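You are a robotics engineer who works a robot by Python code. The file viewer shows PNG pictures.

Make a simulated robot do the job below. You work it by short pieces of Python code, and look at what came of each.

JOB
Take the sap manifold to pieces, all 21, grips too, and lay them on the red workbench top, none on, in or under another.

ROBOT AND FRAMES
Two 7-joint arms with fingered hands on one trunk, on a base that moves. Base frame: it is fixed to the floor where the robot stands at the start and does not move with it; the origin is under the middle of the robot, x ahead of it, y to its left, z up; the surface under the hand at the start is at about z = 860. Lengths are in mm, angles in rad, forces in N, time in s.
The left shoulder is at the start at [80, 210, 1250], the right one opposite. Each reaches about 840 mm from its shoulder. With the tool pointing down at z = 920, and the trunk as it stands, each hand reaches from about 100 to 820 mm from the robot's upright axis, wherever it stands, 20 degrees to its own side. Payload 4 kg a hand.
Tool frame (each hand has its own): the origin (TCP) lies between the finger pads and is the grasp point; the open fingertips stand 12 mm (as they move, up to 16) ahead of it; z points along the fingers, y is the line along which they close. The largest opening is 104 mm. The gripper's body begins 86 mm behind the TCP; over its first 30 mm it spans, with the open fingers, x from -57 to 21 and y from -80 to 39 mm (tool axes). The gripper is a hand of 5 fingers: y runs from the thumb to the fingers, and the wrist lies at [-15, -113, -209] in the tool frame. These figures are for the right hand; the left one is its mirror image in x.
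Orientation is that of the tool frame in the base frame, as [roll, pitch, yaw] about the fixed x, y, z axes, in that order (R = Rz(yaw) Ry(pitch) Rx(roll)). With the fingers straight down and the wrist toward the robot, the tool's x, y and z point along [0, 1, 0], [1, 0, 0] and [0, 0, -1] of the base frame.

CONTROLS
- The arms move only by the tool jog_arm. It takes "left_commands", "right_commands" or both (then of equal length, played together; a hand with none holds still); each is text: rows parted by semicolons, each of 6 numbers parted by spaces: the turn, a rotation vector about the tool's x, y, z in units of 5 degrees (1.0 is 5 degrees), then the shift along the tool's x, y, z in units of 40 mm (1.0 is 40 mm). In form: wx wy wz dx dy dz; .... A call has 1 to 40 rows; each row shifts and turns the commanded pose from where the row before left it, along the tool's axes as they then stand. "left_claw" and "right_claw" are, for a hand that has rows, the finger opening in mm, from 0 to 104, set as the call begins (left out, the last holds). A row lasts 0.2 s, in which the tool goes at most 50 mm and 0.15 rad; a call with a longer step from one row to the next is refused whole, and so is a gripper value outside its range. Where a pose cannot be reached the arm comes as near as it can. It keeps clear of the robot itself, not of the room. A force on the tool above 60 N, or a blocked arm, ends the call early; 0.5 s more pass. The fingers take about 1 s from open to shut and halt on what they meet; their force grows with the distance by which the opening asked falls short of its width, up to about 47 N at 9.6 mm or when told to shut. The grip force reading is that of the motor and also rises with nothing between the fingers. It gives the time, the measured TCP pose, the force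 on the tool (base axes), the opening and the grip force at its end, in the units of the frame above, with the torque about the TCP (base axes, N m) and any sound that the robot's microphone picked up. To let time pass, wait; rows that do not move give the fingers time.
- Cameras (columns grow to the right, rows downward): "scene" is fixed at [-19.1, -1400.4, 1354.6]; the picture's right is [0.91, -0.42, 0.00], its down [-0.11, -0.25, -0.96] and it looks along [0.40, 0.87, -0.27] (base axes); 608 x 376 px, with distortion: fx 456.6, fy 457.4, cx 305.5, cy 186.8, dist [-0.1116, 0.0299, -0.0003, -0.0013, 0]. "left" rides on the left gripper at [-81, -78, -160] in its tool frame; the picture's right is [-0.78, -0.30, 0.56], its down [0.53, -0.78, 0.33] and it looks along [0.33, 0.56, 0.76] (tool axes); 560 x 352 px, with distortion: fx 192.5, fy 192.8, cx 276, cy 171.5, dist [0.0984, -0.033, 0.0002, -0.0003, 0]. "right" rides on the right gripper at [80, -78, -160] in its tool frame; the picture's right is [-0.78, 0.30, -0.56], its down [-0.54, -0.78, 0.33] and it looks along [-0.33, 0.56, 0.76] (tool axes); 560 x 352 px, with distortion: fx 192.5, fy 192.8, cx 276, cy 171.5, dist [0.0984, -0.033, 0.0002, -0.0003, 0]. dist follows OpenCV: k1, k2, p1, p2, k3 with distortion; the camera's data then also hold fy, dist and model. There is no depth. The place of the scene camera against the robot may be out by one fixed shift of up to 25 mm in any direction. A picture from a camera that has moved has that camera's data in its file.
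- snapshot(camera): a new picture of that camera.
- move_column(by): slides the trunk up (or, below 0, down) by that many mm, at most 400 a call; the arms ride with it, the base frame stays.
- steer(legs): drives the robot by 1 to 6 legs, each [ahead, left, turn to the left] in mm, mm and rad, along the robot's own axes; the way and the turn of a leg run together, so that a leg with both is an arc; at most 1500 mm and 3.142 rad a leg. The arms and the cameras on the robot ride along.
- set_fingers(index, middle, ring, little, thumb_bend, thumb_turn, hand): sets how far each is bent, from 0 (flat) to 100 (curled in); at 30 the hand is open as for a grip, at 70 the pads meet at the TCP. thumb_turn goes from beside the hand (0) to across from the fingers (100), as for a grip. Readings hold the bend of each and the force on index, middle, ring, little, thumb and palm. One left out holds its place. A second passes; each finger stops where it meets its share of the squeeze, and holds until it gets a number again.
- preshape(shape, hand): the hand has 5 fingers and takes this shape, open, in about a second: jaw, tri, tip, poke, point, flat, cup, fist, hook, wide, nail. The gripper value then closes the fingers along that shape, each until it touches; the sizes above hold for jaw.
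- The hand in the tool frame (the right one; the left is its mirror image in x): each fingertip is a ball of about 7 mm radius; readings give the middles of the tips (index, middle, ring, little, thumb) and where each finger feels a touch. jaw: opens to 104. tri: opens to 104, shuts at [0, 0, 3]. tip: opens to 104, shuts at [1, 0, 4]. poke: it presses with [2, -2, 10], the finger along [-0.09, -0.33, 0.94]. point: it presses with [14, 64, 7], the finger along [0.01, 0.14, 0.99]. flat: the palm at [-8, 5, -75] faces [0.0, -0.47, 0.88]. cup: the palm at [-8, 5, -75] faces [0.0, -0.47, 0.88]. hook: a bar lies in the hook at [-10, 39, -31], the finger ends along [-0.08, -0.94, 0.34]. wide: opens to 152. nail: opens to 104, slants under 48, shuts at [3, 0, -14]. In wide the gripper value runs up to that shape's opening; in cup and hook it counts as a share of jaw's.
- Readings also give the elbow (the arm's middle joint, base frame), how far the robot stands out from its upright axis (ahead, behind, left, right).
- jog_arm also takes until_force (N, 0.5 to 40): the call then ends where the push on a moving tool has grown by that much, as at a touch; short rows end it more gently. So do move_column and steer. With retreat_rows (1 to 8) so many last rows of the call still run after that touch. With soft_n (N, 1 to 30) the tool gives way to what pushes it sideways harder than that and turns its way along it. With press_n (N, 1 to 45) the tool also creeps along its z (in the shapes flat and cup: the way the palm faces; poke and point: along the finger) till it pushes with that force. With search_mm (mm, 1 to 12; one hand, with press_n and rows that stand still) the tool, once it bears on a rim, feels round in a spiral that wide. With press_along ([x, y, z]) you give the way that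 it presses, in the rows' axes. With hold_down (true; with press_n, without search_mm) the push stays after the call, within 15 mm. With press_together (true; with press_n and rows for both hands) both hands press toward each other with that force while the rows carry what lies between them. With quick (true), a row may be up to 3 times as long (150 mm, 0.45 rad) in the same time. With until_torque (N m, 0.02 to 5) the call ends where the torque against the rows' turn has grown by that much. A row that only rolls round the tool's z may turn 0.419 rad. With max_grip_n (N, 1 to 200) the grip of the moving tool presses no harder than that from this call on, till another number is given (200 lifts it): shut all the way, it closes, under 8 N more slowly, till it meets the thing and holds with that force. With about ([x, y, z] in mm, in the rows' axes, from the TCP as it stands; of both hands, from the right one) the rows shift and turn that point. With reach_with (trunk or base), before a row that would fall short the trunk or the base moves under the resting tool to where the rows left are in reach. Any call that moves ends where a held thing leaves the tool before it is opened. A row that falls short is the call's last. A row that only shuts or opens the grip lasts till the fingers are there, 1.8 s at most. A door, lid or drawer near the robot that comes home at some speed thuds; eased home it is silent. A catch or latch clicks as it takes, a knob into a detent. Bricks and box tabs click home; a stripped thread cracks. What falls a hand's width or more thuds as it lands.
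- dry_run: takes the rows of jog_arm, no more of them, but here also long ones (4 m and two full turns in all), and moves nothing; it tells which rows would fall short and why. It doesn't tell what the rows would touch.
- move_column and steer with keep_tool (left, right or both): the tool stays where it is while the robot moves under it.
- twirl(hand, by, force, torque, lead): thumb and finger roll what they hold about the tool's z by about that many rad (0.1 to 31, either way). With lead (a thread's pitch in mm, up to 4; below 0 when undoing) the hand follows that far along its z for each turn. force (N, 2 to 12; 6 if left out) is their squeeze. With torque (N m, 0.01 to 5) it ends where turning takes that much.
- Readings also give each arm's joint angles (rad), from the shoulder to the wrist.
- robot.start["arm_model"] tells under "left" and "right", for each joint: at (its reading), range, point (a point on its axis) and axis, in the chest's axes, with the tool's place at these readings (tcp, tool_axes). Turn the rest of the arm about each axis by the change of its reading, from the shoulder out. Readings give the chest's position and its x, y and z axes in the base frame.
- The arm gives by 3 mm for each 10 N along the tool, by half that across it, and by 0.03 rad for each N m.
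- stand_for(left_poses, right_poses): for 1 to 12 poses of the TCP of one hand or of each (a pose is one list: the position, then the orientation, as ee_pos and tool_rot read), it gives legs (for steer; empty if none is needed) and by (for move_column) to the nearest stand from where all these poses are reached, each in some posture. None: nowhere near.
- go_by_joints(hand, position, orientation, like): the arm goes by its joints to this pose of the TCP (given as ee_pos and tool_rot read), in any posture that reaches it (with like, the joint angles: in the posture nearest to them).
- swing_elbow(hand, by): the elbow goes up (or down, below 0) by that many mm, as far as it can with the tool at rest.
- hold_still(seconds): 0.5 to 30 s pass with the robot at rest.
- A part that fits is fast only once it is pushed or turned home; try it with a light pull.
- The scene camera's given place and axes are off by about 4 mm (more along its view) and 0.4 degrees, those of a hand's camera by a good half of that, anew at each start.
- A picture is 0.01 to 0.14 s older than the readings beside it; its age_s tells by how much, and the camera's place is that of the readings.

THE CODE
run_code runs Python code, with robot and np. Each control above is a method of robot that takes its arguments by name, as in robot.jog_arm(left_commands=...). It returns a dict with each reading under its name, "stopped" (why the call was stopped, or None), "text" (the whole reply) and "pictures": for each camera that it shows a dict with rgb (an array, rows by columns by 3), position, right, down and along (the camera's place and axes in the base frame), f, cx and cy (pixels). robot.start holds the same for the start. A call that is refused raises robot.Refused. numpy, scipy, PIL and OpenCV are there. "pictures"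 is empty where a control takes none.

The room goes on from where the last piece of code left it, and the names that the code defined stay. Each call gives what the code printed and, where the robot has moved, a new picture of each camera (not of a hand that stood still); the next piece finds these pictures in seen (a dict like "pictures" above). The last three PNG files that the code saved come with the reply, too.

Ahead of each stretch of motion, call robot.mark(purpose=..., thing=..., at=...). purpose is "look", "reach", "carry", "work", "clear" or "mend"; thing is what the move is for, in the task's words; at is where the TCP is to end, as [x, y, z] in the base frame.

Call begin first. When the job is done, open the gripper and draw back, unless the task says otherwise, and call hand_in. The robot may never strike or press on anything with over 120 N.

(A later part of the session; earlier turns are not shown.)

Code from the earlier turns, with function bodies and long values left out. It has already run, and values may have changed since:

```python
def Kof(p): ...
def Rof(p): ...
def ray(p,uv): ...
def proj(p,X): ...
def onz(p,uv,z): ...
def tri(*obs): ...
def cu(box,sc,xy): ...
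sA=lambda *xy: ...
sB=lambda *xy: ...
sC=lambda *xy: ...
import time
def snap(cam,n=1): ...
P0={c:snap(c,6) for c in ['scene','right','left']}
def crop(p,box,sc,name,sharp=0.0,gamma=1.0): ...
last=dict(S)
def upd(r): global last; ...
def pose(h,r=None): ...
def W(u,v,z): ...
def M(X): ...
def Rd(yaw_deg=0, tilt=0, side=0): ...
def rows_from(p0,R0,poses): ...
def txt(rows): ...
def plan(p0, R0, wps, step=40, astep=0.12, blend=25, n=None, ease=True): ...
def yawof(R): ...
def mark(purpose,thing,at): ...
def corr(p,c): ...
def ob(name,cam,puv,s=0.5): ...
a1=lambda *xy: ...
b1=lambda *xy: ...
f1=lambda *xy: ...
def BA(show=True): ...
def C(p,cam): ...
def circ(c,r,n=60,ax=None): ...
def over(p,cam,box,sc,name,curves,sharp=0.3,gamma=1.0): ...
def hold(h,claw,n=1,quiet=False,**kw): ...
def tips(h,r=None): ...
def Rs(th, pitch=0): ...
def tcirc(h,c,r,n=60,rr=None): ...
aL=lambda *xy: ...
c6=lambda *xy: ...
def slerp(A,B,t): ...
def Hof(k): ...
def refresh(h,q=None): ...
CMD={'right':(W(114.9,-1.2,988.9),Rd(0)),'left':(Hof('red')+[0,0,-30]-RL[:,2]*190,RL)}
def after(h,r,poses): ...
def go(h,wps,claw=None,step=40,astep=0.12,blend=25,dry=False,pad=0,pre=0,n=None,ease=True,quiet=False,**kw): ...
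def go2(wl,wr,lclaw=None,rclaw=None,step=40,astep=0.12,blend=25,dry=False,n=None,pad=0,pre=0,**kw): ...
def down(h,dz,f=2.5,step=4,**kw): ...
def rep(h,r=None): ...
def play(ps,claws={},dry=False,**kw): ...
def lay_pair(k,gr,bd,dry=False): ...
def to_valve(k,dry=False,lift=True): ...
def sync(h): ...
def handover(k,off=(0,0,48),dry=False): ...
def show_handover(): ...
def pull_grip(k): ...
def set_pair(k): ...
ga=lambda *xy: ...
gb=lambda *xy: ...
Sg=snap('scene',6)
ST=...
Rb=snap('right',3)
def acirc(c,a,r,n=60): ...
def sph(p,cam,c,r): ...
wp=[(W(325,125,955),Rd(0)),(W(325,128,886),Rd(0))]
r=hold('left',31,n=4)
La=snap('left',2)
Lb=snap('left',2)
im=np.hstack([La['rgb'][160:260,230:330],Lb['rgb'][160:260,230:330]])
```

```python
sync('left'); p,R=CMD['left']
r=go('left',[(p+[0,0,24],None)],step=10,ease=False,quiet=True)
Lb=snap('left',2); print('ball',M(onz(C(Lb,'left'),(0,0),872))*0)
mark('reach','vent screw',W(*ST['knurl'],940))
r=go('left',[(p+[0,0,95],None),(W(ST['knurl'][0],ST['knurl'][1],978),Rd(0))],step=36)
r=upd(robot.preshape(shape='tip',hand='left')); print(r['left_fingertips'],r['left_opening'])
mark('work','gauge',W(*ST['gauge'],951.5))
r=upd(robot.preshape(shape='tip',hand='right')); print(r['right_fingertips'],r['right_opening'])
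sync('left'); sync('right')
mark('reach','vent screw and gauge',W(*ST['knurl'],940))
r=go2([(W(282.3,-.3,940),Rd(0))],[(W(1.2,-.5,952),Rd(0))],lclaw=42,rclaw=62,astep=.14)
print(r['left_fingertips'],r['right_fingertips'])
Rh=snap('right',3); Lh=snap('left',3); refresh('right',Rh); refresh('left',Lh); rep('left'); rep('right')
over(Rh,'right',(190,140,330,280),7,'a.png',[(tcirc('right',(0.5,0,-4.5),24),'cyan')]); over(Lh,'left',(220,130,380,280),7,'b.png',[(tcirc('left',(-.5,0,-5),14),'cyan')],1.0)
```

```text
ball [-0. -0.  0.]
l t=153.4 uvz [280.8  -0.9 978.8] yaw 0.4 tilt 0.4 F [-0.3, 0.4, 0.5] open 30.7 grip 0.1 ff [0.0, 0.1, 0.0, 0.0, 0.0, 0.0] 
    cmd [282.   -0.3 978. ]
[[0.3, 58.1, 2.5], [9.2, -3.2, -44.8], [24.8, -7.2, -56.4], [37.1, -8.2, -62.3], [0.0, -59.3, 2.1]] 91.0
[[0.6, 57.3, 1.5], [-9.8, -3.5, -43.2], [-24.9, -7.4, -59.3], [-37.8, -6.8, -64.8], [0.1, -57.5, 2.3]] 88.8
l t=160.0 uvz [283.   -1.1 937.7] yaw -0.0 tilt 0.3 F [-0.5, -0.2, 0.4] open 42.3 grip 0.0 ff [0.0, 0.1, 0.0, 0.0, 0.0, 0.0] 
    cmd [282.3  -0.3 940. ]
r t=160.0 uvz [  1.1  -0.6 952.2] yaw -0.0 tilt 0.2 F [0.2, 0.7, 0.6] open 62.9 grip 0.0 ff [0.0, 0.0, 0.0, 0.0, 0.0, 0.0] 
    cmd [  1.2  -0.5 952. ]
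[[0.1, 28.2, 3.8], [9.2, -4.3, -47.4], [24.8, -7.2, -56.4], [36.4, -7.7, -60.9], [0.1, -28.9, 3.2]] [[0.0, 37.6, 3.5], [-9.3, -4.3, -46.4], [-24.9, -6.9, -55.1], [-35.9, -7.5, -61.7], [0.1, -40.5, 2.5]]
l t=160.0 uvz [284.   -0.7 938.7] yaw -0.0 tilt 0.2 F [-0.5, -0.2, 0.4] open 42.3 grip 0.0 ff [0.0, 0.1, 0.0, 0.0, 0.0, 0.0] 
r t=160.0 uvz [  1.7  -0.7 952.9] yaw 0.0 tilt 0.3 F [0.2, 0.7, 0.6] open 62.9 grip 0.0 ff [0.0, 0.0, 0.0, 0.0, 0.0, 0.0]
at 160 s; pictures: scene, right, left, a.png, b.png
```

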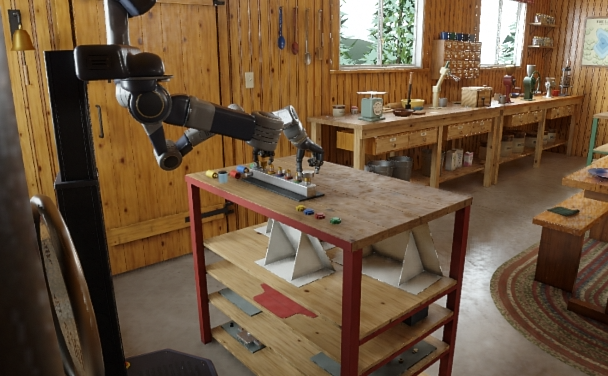

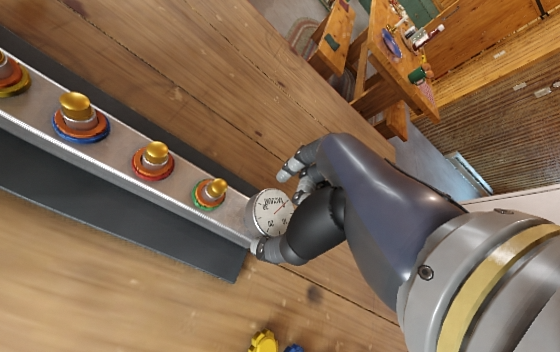

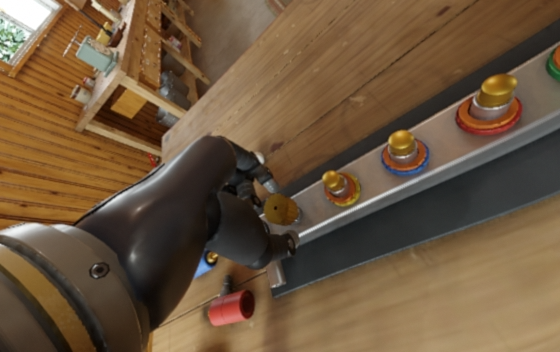

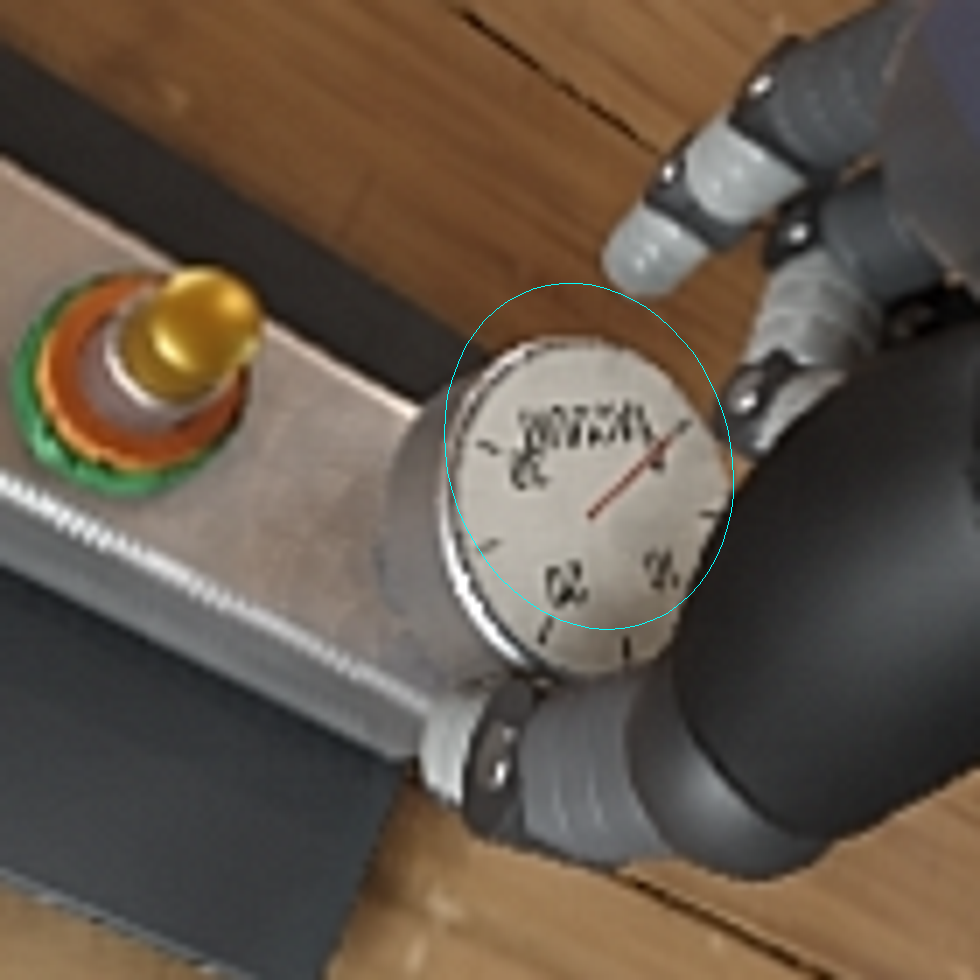

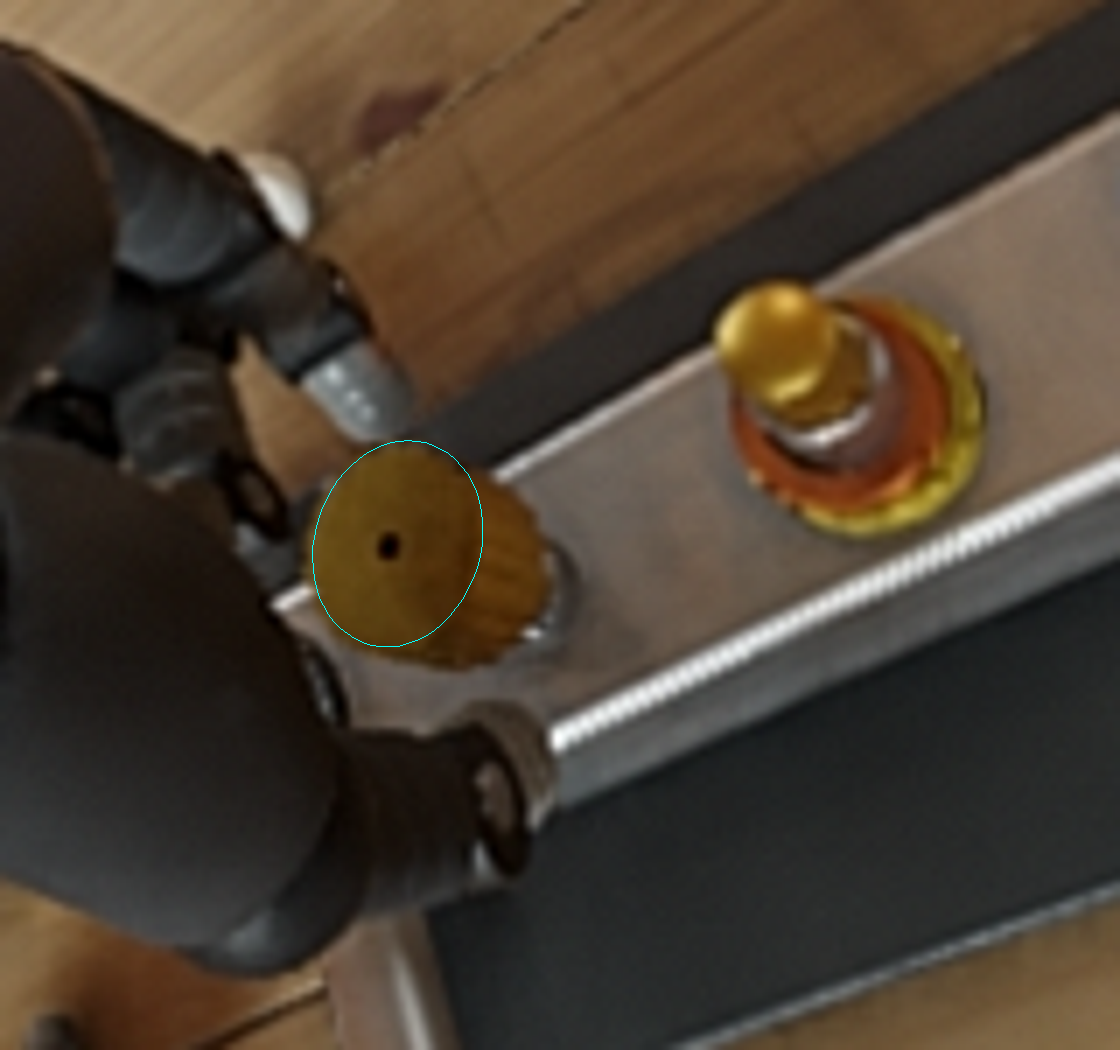

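```python
def at(p,cam,box,sc,xy,z): return M(onz(C(p,cam),cu(box,sc,xy),z))
print('gauge',at(Rh,'right',(190,140),7,(589,517),956.3))
print('green pop',at(Rh,'right',(190,140),7,(207,322),943))
print('knurl',at(Lh,'left',(220,130),7,(388,546),944.6))
print('yel pop',at(Lh,'left',(220,130),7,(776,338),943))
cv=[]
for k in('green','red','blue','yel'):
    u,v=ST[k]; cv+=[(circ(W(u,v,910),16.3),'white'),(circ(W(u,v,943),7),'red')]
cv+=[(np.array([W(364.5,60,864),W(364.5,-60,864),W(-26,-58,864),W(-26,62,864)]),'cyan')]
over(Rh,'right',(0,50,310,300),4.4,'a.png',cv); over(Lh,'left',(250,50,560,310),4.4,'b.png',cv,1.0)
```

```text
gauge [ -0.4  -9.7 956.3]
green pop [ 55.3  -7.1 943. ]
knurl [284.2  -1.3 944.6]
yel pop [225.5  -3.3 943. ]
at 160 s; pictures: a.png, b.png
```

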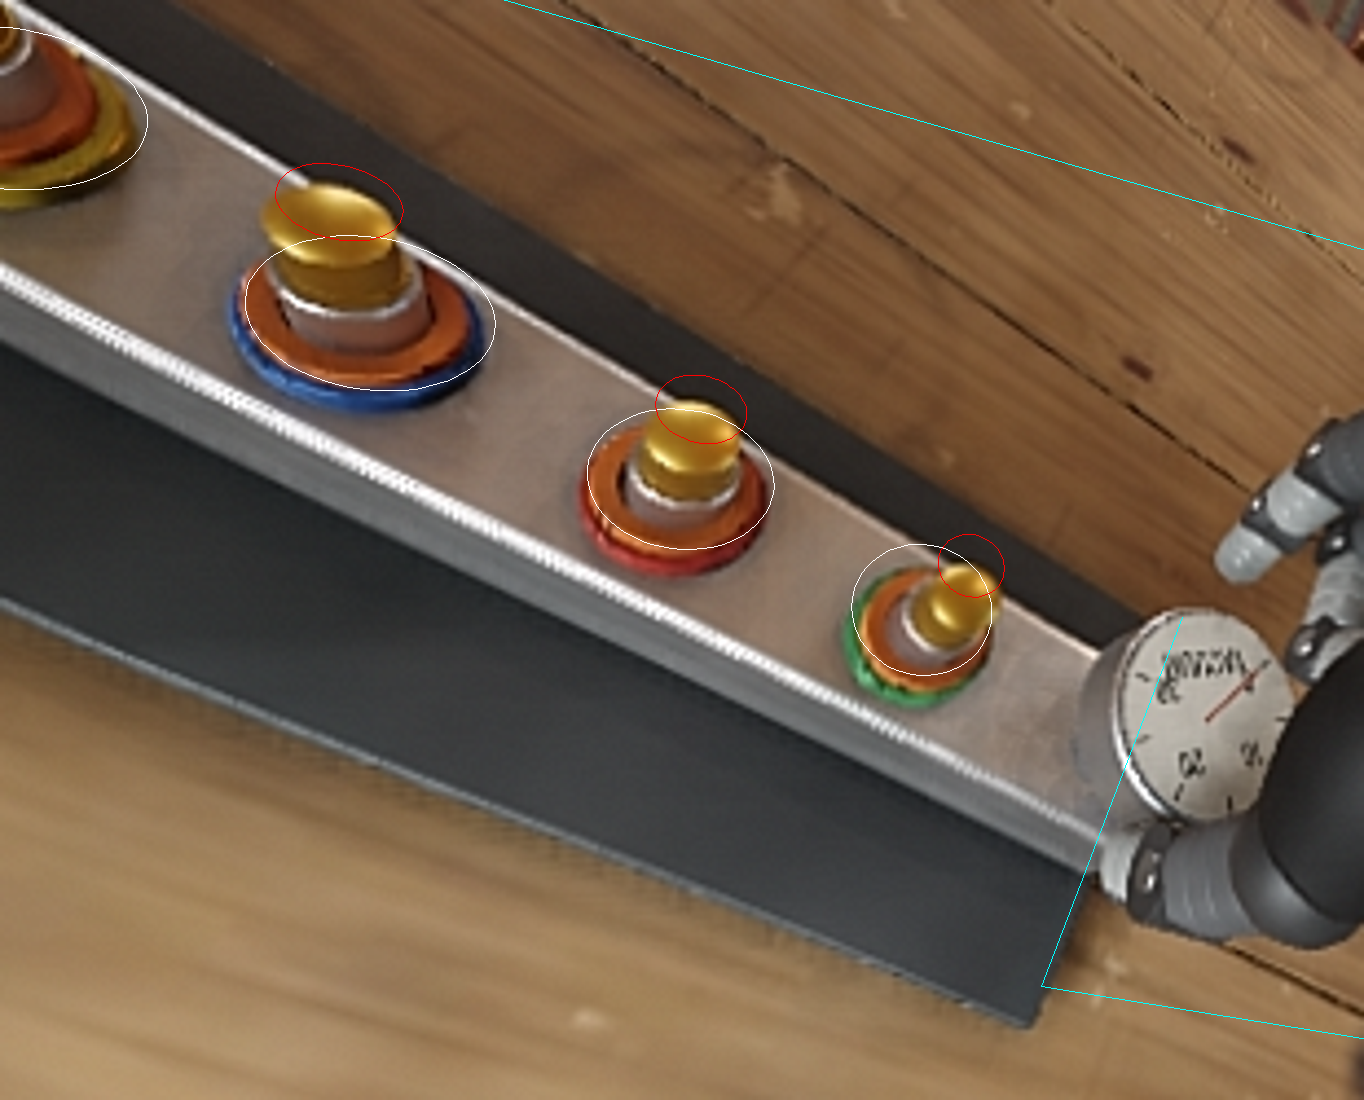

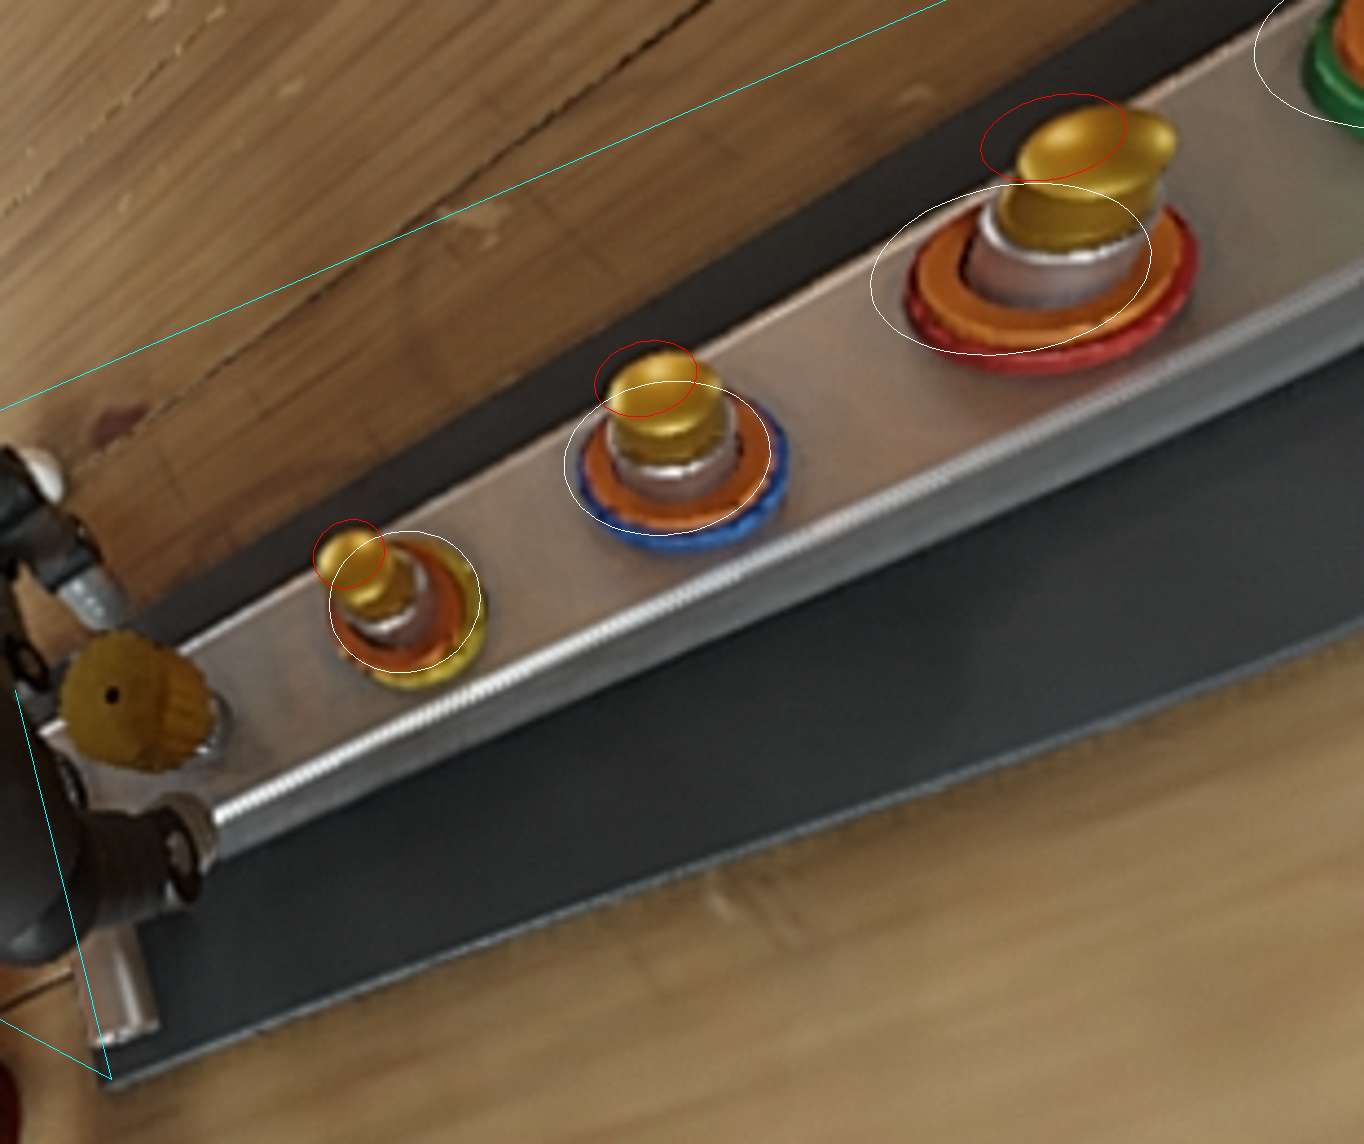

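```python
ST={'gauge':(0,-9),'green':(56,-7.3),'red':(112.3,-5.8),'blue':(169,-4.3),'yel':(225.5,-2.9),'knurl':(282.8,-1.4),'bowl':(338.5,0)}
CMD['right']=(W(1.4,-.6,952.5),Rd(0))
mark('work','gauge',W(0,-8.5,951.5))
r=go('right',[(W(-.2,-8.5,951.5),Rd(0))],n=2)
r=upd(robot.twirl(hand='right',by=-6.3,force=8,lead=-2.0)); rep('right',r); print(r['text'][:600])
Rh=snap('right',3); Sb=snap('scene',5)
crop(Rh,(190,140,330,280),7,'a.png'); crop(Sb,(240,130,335,205),13,'b.png',0.8)
```

```text
r t=160.8 uvz [  0.5  -9.7 950.8] yaw -0.0 tilt 0.2 F [1.1, 0.6, 0.0] open 62.8 grip 0.0 ff [0.0, 0.0, 0.1, 0.0, 0.0, 0.0] 
    cmd [ -0.2  -8.5 951.5]
r t=219.6 uvz [  3.   -9.4 952.9] yaw 60.4 tilt 0.4 F [0.05, -0.24, -0.18] open 53.6 grip 0.0 ff [0.0, 0.0, 0.1, 0.0, 0.0, 0.1] 
    {'fingers rolled': -6.283, 'strokes': 6}
time_s: 219.6
left_ee_pos: [562.8, 320.0, 937.8]
left_tool_rot: [-3.14, -0.004, 1.847]
left_contact_force: [-0.1, -0.1, 0.3]
left_mean force: [0.09, 0.12, -0.11]
left_moment: [0.04, 0.01, 0.01]
left_opening: 42.3
left_grip_force: 0.1
left_shape: tip
left_bend: [54.0, 93.0, 95.0, 96.0, 54.0, 100.0]
left_finger forces: [0.0, 0.0, 0.0, 0.0, 0.0, 0.0]
left_fingertips: [[0.1, 28.2, 3.8], [9.2, -4.3, -47.4], [24.8, -7.2, -56.4], [36.4, -7.7, -60.9], [0.1, -28.9, 3.2]]
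left_joint angles: [0.82, 0.651, -0.824, 1.59, 0.271, -1.41, 0.365]
left_elbow: [188.5, 346.5, 1006.0]
right_ee_pos: [631.1, 48.3, 95
at 220 s; pictures: scene, right, a.png, b.png
```

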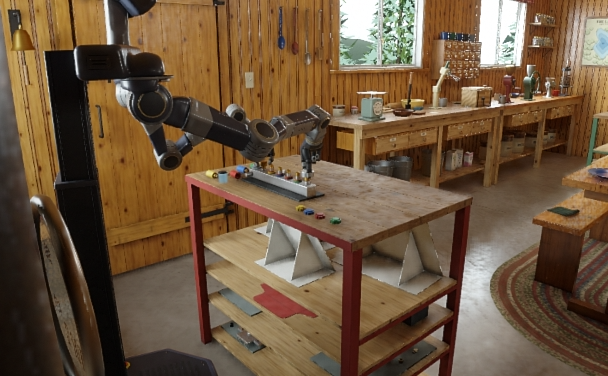

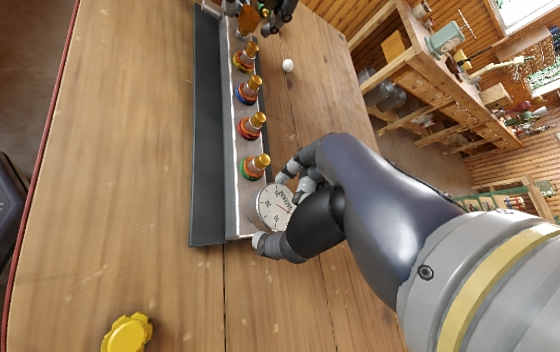

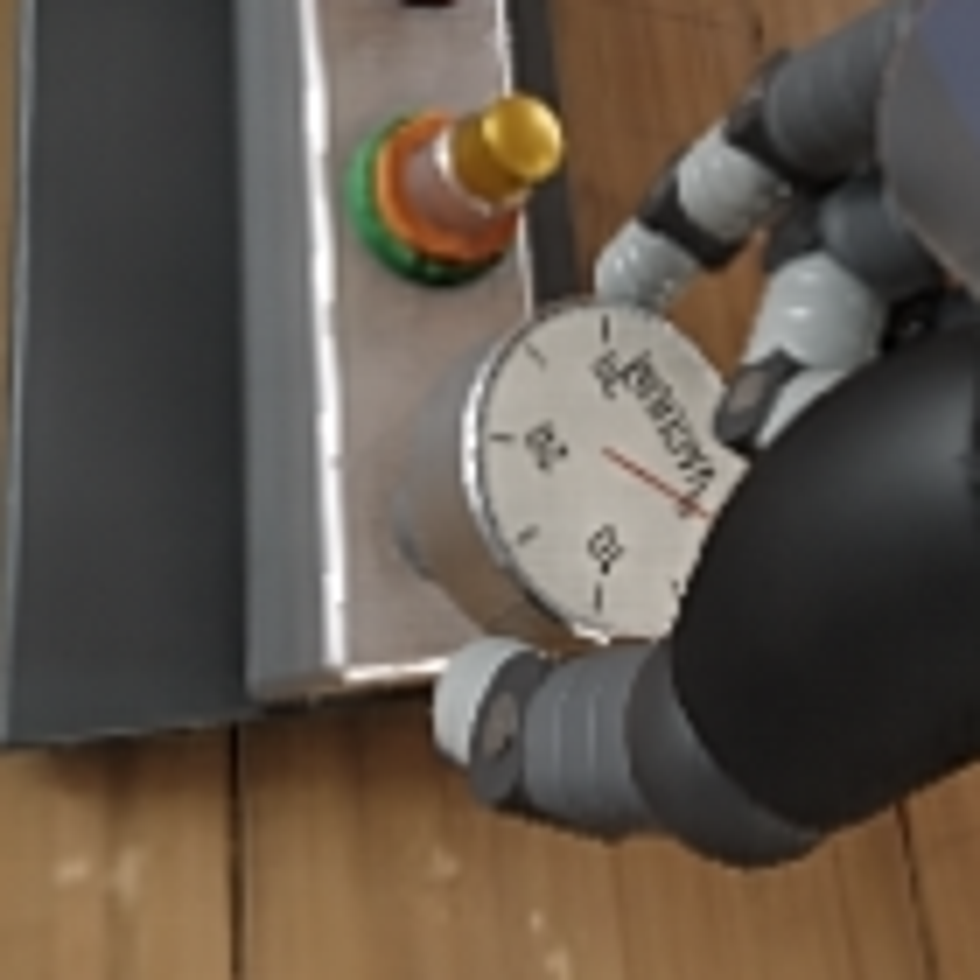

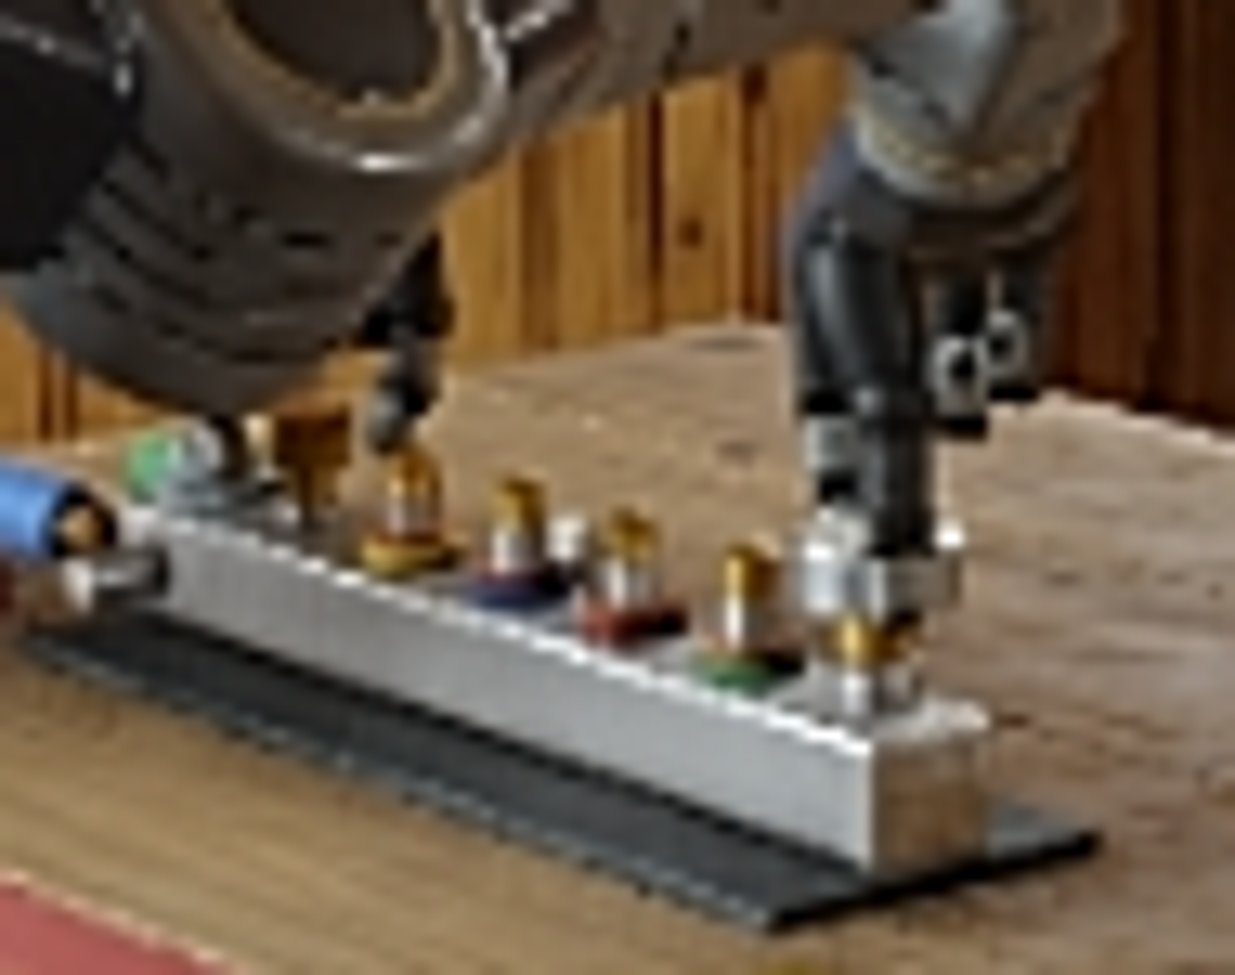

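```python
print(r['text'][-500:])
refresh('right',Rh); rep('right')
for z in(956,957,958,959): print(z,at(Rh,'right',(190,140),7,(607,453),z),at(Rb,'right',(190,140),7,(590,447),z))
print('green pop',at(Rh,'right',(190,140),7,(522,138),943),at(Rb,'right',(190,140),7,(457,122),943))
cv=[]
for k in('green','red','blue','yel'):
    u,v=ST[k]; cv+=[(circ(W(u,v,910),16.3),'white'),(circ(W(u,v,943),7),'red')]
cv+=[(circ(W(*ST['gauge'],956.3),22),'cyan')]
over(Rh,'right',(200,30,320,260),5,'a.png',cv)
Sb=snap('scene',12)
im=np.hstack([P0['scene']['rgb'][165:192,298:322],Sg['rgb'][165:192,298:322],Sb['rgb'][165:192,296:320]]); crop(im,(0,0,72,27),19,'b.png',0.6)
```

```text
ngertips: [[-0.5, 33.3, 4.0], [-10.3, -4.2, -47.9], [-24.9, -6.9, -55.1], [-35.9, -7.5, -61.7], [0.0, -34.3, 2.5]]
right_joint angles: [-0.023, 1.215, -0.894, 0.614, 1.314, -1.203, -0.923]
right_elbow: [358.2, -219.9, 1136.2]
trunk travel left (down, up): [-627.0, 213.0]
robot x, y, heading: [-3.3, -2.0, 0.002]
stands out: [696.0, 270.0, 409.0, 295.0]
chest position: [4.2, 0.3, 1251.6]
chest axes: [[1.0, 0.0, -0.0032], [0.0, 1.0, -0.0008], [0.0032, 0.0008, 1.0]]
fingers rolled: -6.283
strokes: 6
r t=219.6 uvz [  3.   -9.4 954.1] yaw 60.3 tilt 0.4 F [0.2, -0.3, -0.4] open 53.6 grip 0.0 ff [0.0, 0.0, 0.1, 0.0, 0.0, 0.1] 
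956 [  3.1  -6.6 956. ] [  3.3  -0.9 956. ]
957 [  2.9  -7.4 957. ] [  3.2  -1.6 957. ]
958 [  2.7  -8.1 958. ] [  3.1  -2.3 958. ]
959 [  2.5  -8.8 959. ] [  3.  -3. 959.]
green pop [ 56.9  -6.4 943. ] [ 57.8   0.9 943. ]
at 220 s; pictures: a.png, b.png
```

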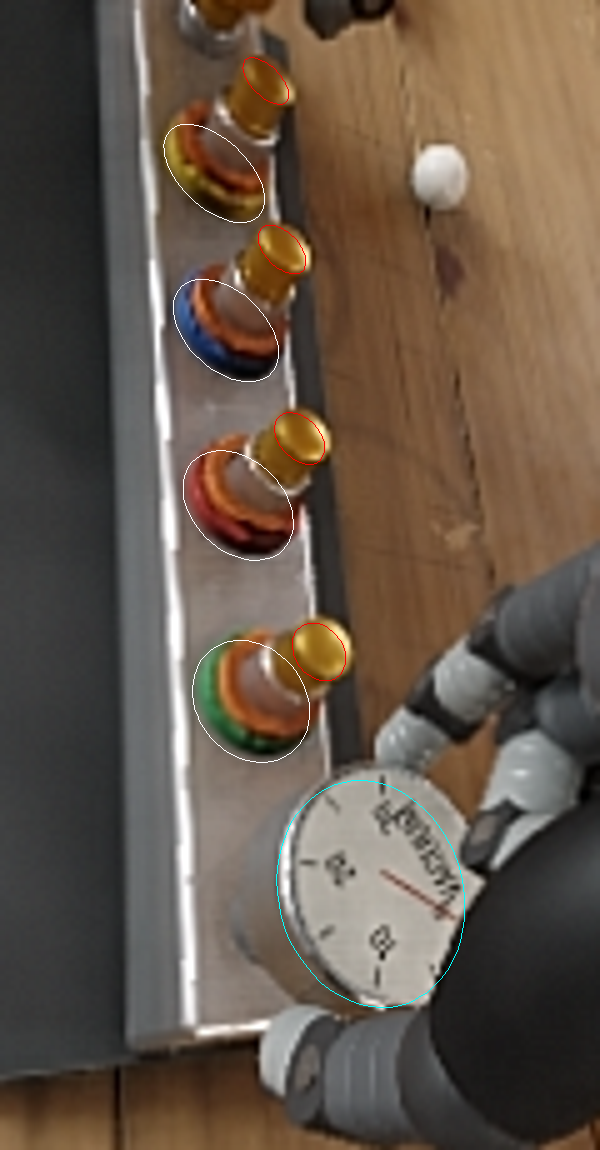

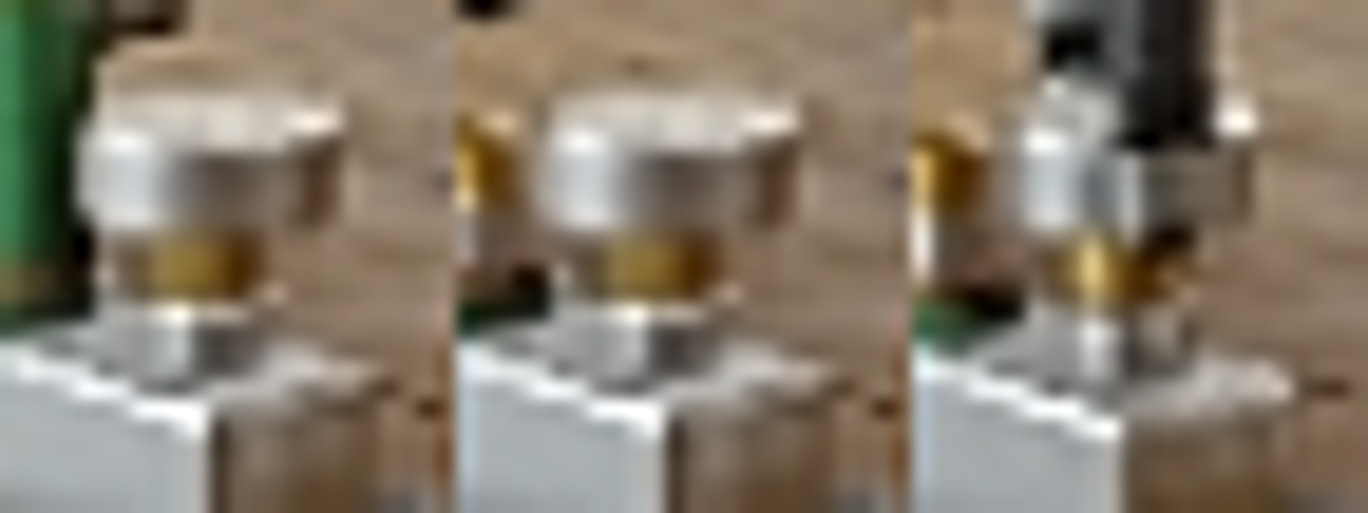

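```python
def roll(h,deg,per=11.0,claw=None,**kw):
    n=int(np.ceil(abs(deg)/per)); w=np.ones(n+1); w[0]=w[-1]=.5; w*=deg/w.sum()
    a={h+'_commands':txt([np.array([0,0,-x/5,0,0,0]) for x in w])}
    if claw is not None: a[h+'_claw']=float(claw)
    r=upd(robot.jog_arm(**a,**kw)); rep(h,r); CMD[h]=pose(h); return r
CMD['right']=(W(3,-9.4,953.5),Rd(60.3))
mark('work','gauge',W(1.3,-8.5,954))
r=go('right',[(W(1.3,-8.5,953.5),Rd(-60))],astep=.145,dry=True)
r=go('right',[(W(1.3,-8.5,953.5),Rd(-60))],astep=.145,claw=60)
Rh=snap('right',3); refresh('right',Rh); rep('right')
over(Rh,'right',(190,140,330,280),7,'a.png',[(tcirc('right',(0,0,-5),23),'cyan')])
print([ (k,v) for k,v in last.items() if 'allow' in k], last['right_joint angles'], last['right_elbow'])
```

```text
16 every row is in reach
right fingertips at the last pose, as now bent (base frame): [[656.0, 23.0, 950.0], [623.0, 43.0, 1002.0], [609.0, 33.0, 1009.0], [600.0, 27.0, 1016.0], [607.0, 71.0, 951.0]]
r t=223.4 uvz [  0.9  -8.9 953.7] yaw -59.8 tilt 0.4 F [-0.2, -0.3, 0.4] open 60.5 grip 0.0 ff [0.0, 0.1, 0.0, 0.1, 0.0, 0.0] 
    cmd [  1.3  -8.5 953.5]
r t=223.4 uvz [  2.   -9.3 952.9] yaw -59.8 tilt 0.5 F [-0.2, -0.3, 0.4] open 60.5 grip 0.0 ff [0.0, 0.1, 0.0, 0.1, 0.0, 0.0] 
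[("right joints allow a turn about the tool's z of", [0.175, -2.443]), ("left joints allow a turn about the tool's z of", [2.443, -1.396])] [-0.391, 1.246, -0.955, 0.559, 0.23, -1.606, 1.585] [349.6, -119.0, 1145.5]
at 223 s; pictures: scene, right, a.png
```

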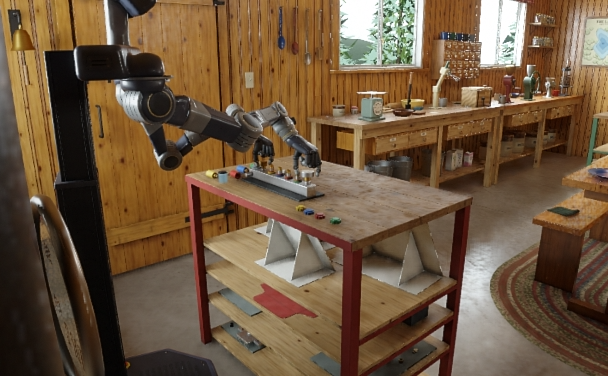

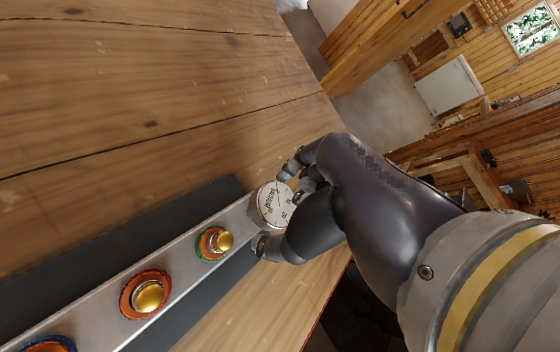

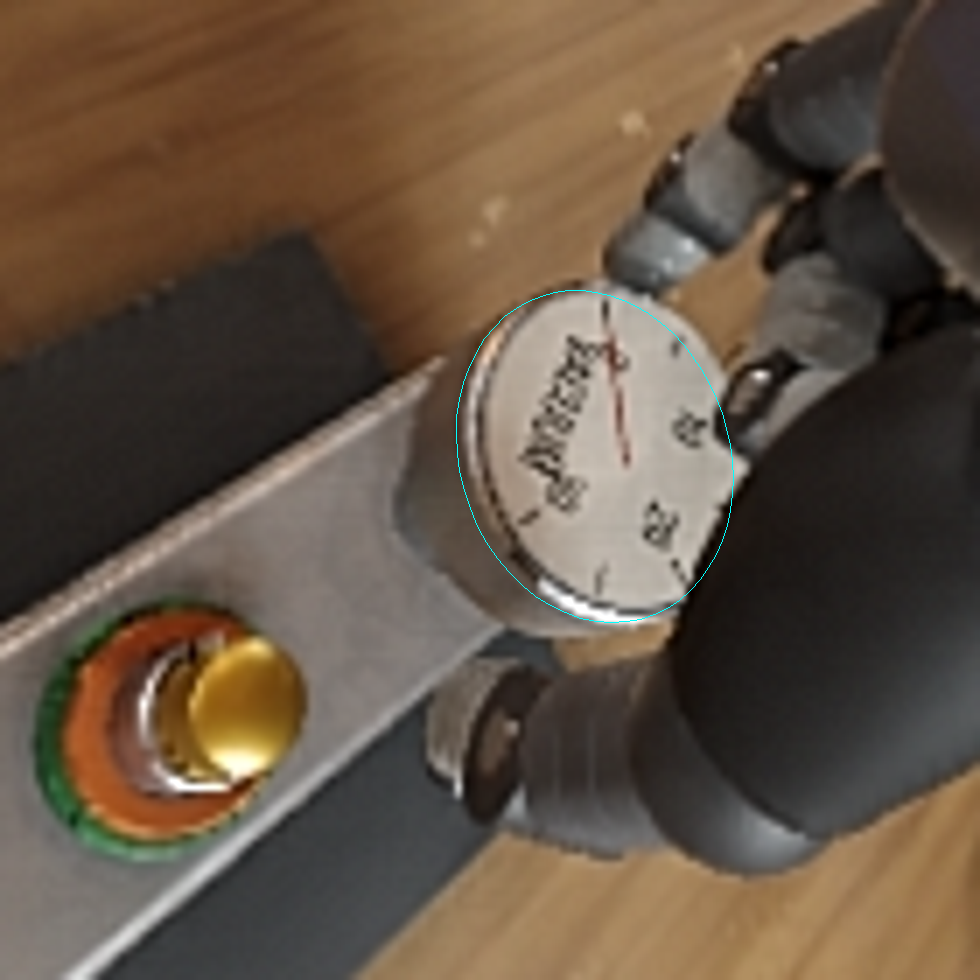

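```python
r=hold('right',40,n=2,max_grip_n=12)
z0=pose('right')[0][2]
r=roll('right',120,press_n=2.0,press_along=[0,0,-1]); print(r['right_moment'],pose('right')[0][2]-z0)
Rh=snap('right',3); Sb=snap('scene',5)
crop(Rh,(190,140,330,280),7,'a.png'); crop(Sb,(270,140,335,205),13,'b.png',0.8)
```

```text
r t=225.1 uvz [  0.4  -9.4 952.4] yaw -59.8 tilt 0.4 F [0.73, -0.05, 0.02] open 42.2 grip 11.7 ff [11.0, 0.1, 0.0, 0.0, 10.0, 0.0] 
    {'right_touch': [[-1.1, 24.2, 4.2], None, None, None, [0.0, -24.0, 2.7]]}
r t=228.0 uvz [  1.7  -8.7 955.8] yaw 60.1 tilt 0.5 F [-1.2, 0.7, -4.8] open 40.8 grip 6.8 ff [9.8, 0.1, 0.0, 0.1, 9.1, 0.1] 
    {'right_touch': [[-0.2, 22.9, 3.8], None, None, None, [0.8, -25.6, 2.4]]}
[-0.03, 0.03, -0.05] 3.3999999999999773
at 228 s; pictures: scene, right, a.png, b.png
```

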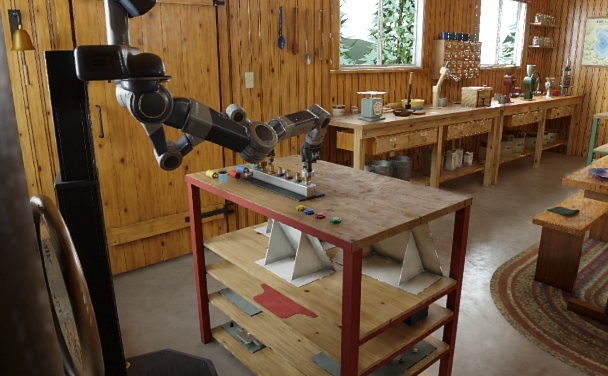

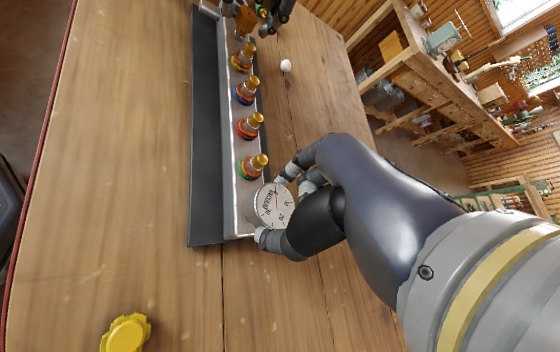

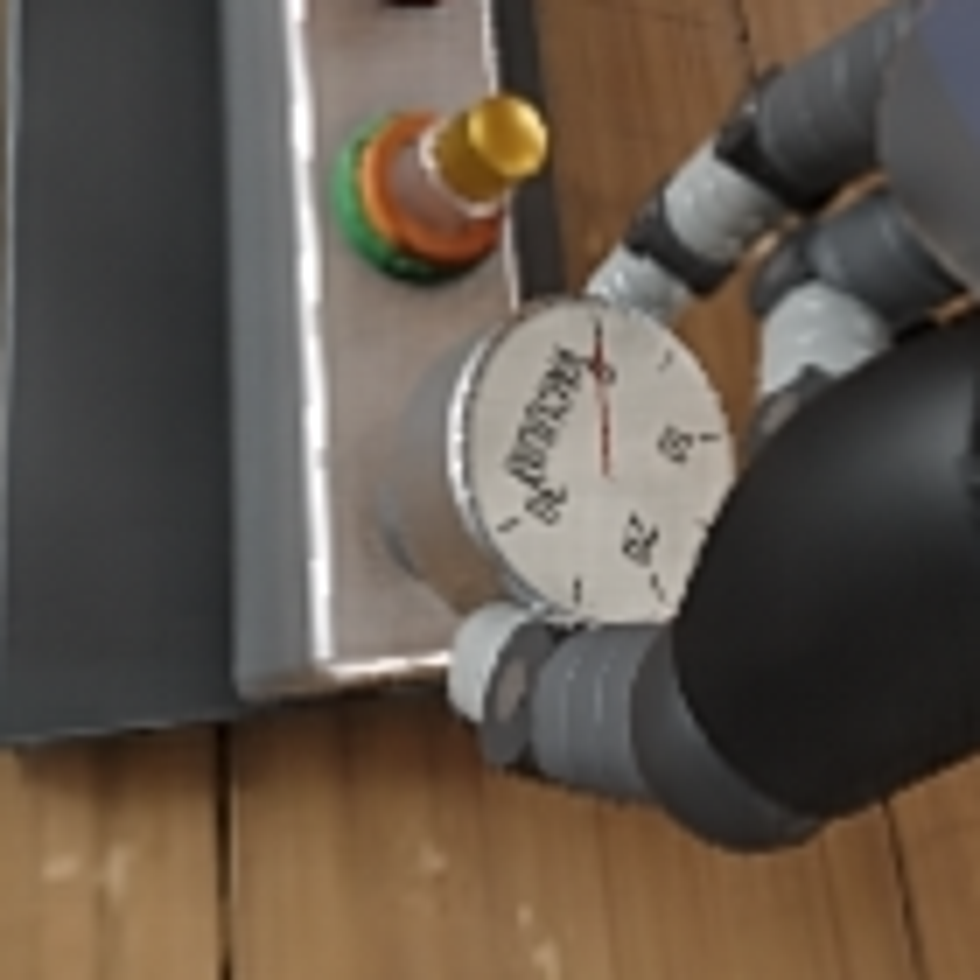

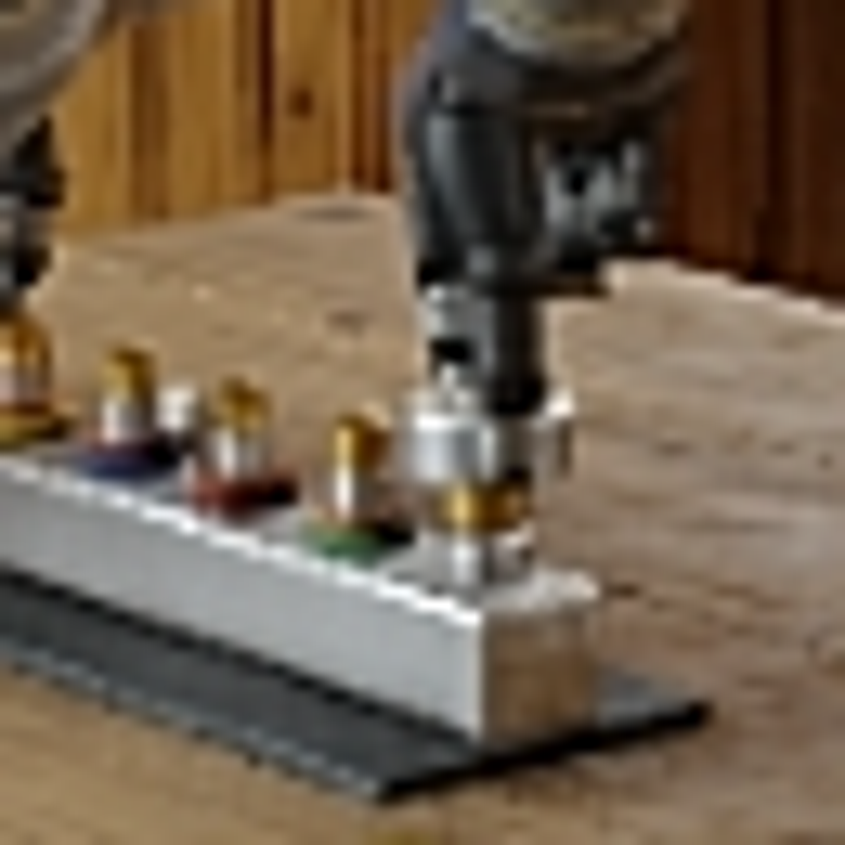

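```python
def stroke(h,c,zt,y0,y1,op,cl,f=12):
    p,R=pose(h); CMD[h]=(p+[0,0,-0.25*min(0,last[h+'_contact_force'][2])],R)
    r=go(h,[(W(*c,zt),Rd(y0))],astep=.145,claw=op,pre=1,quiet=True)
    r=hold(h,cl,n=2,max_grip_n=f,quiet=True); z0=pose(h)[0][2]; print('grip at',M(pose(h)[0]),r[h+'_opening'],r.get(h+'_touch'))
    r=roll(h,y1-y0,press_n=2.0,press_along=[0,0,-1]); dz=pose(h)[0][2]-z0; print('  rise',round(dz,1),r[h+'_moment'])
    return dz,r
zt=954.3
for i in range(3):
    dz,r=stroke('right',(1.5,-8.7),zt,-60,60,58,40); zt+=.8
    if dz>6 or r['stopped'] or r['right_contact_force'][2]>-1.3 or 'heard' in r: break
Rh=snap('right',3); Sb=snap('scene',5)
crop(Rh,(190,140,330,280),7,'a.png'); crop(Sb,(270,140,335,205),13,'b.png',0.8)
```

```text
grip at [  1.6  -8.1 954.3] 42.3 [[0.6, 24.5, 3.8], None, None, None, [0.8, -23.6, 3.1]]
r t=237.5 uvz [  1.  -10.6 954.2] yaw 60.0 tilt 0.4 F [-1.8, -0.1, -1.7] open 41.8 grip 9.0 ff [8.0, 0.1, 0.1, 0.0, 7.8, 0.1] 
    {'right_touch': [[0.6, 23.2, 4.1], None, None, None, [-0.4, -23.7, 3.5]]}
  rise -0.1 [-0.02, -0.01, -0.05]
grip at [  0.2  -7.1 957.3] 40.8 [[-0.6, 23.4, 3.5], None, None, None, [-0.3, -23.3, 2.7]]
r t=246.9 uvz [  1.8  -9.2 957.6] yaw 60.1 tilt 0.2 F [-4.4, 0.9, 0.3] open 41.1 grip 4.6 ff [5.9, 0.0, 0.0, 0.0, 6.5, 0.0] 
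    {'right_touch': [[1.1, 22.1, 4.3], None, None, None, [0.6, -24.7, 2.7]]}
  rise 0.3 [0.02, 0.03, -0.03]
at 247 s; pictures: scene, a.png, b.png
```

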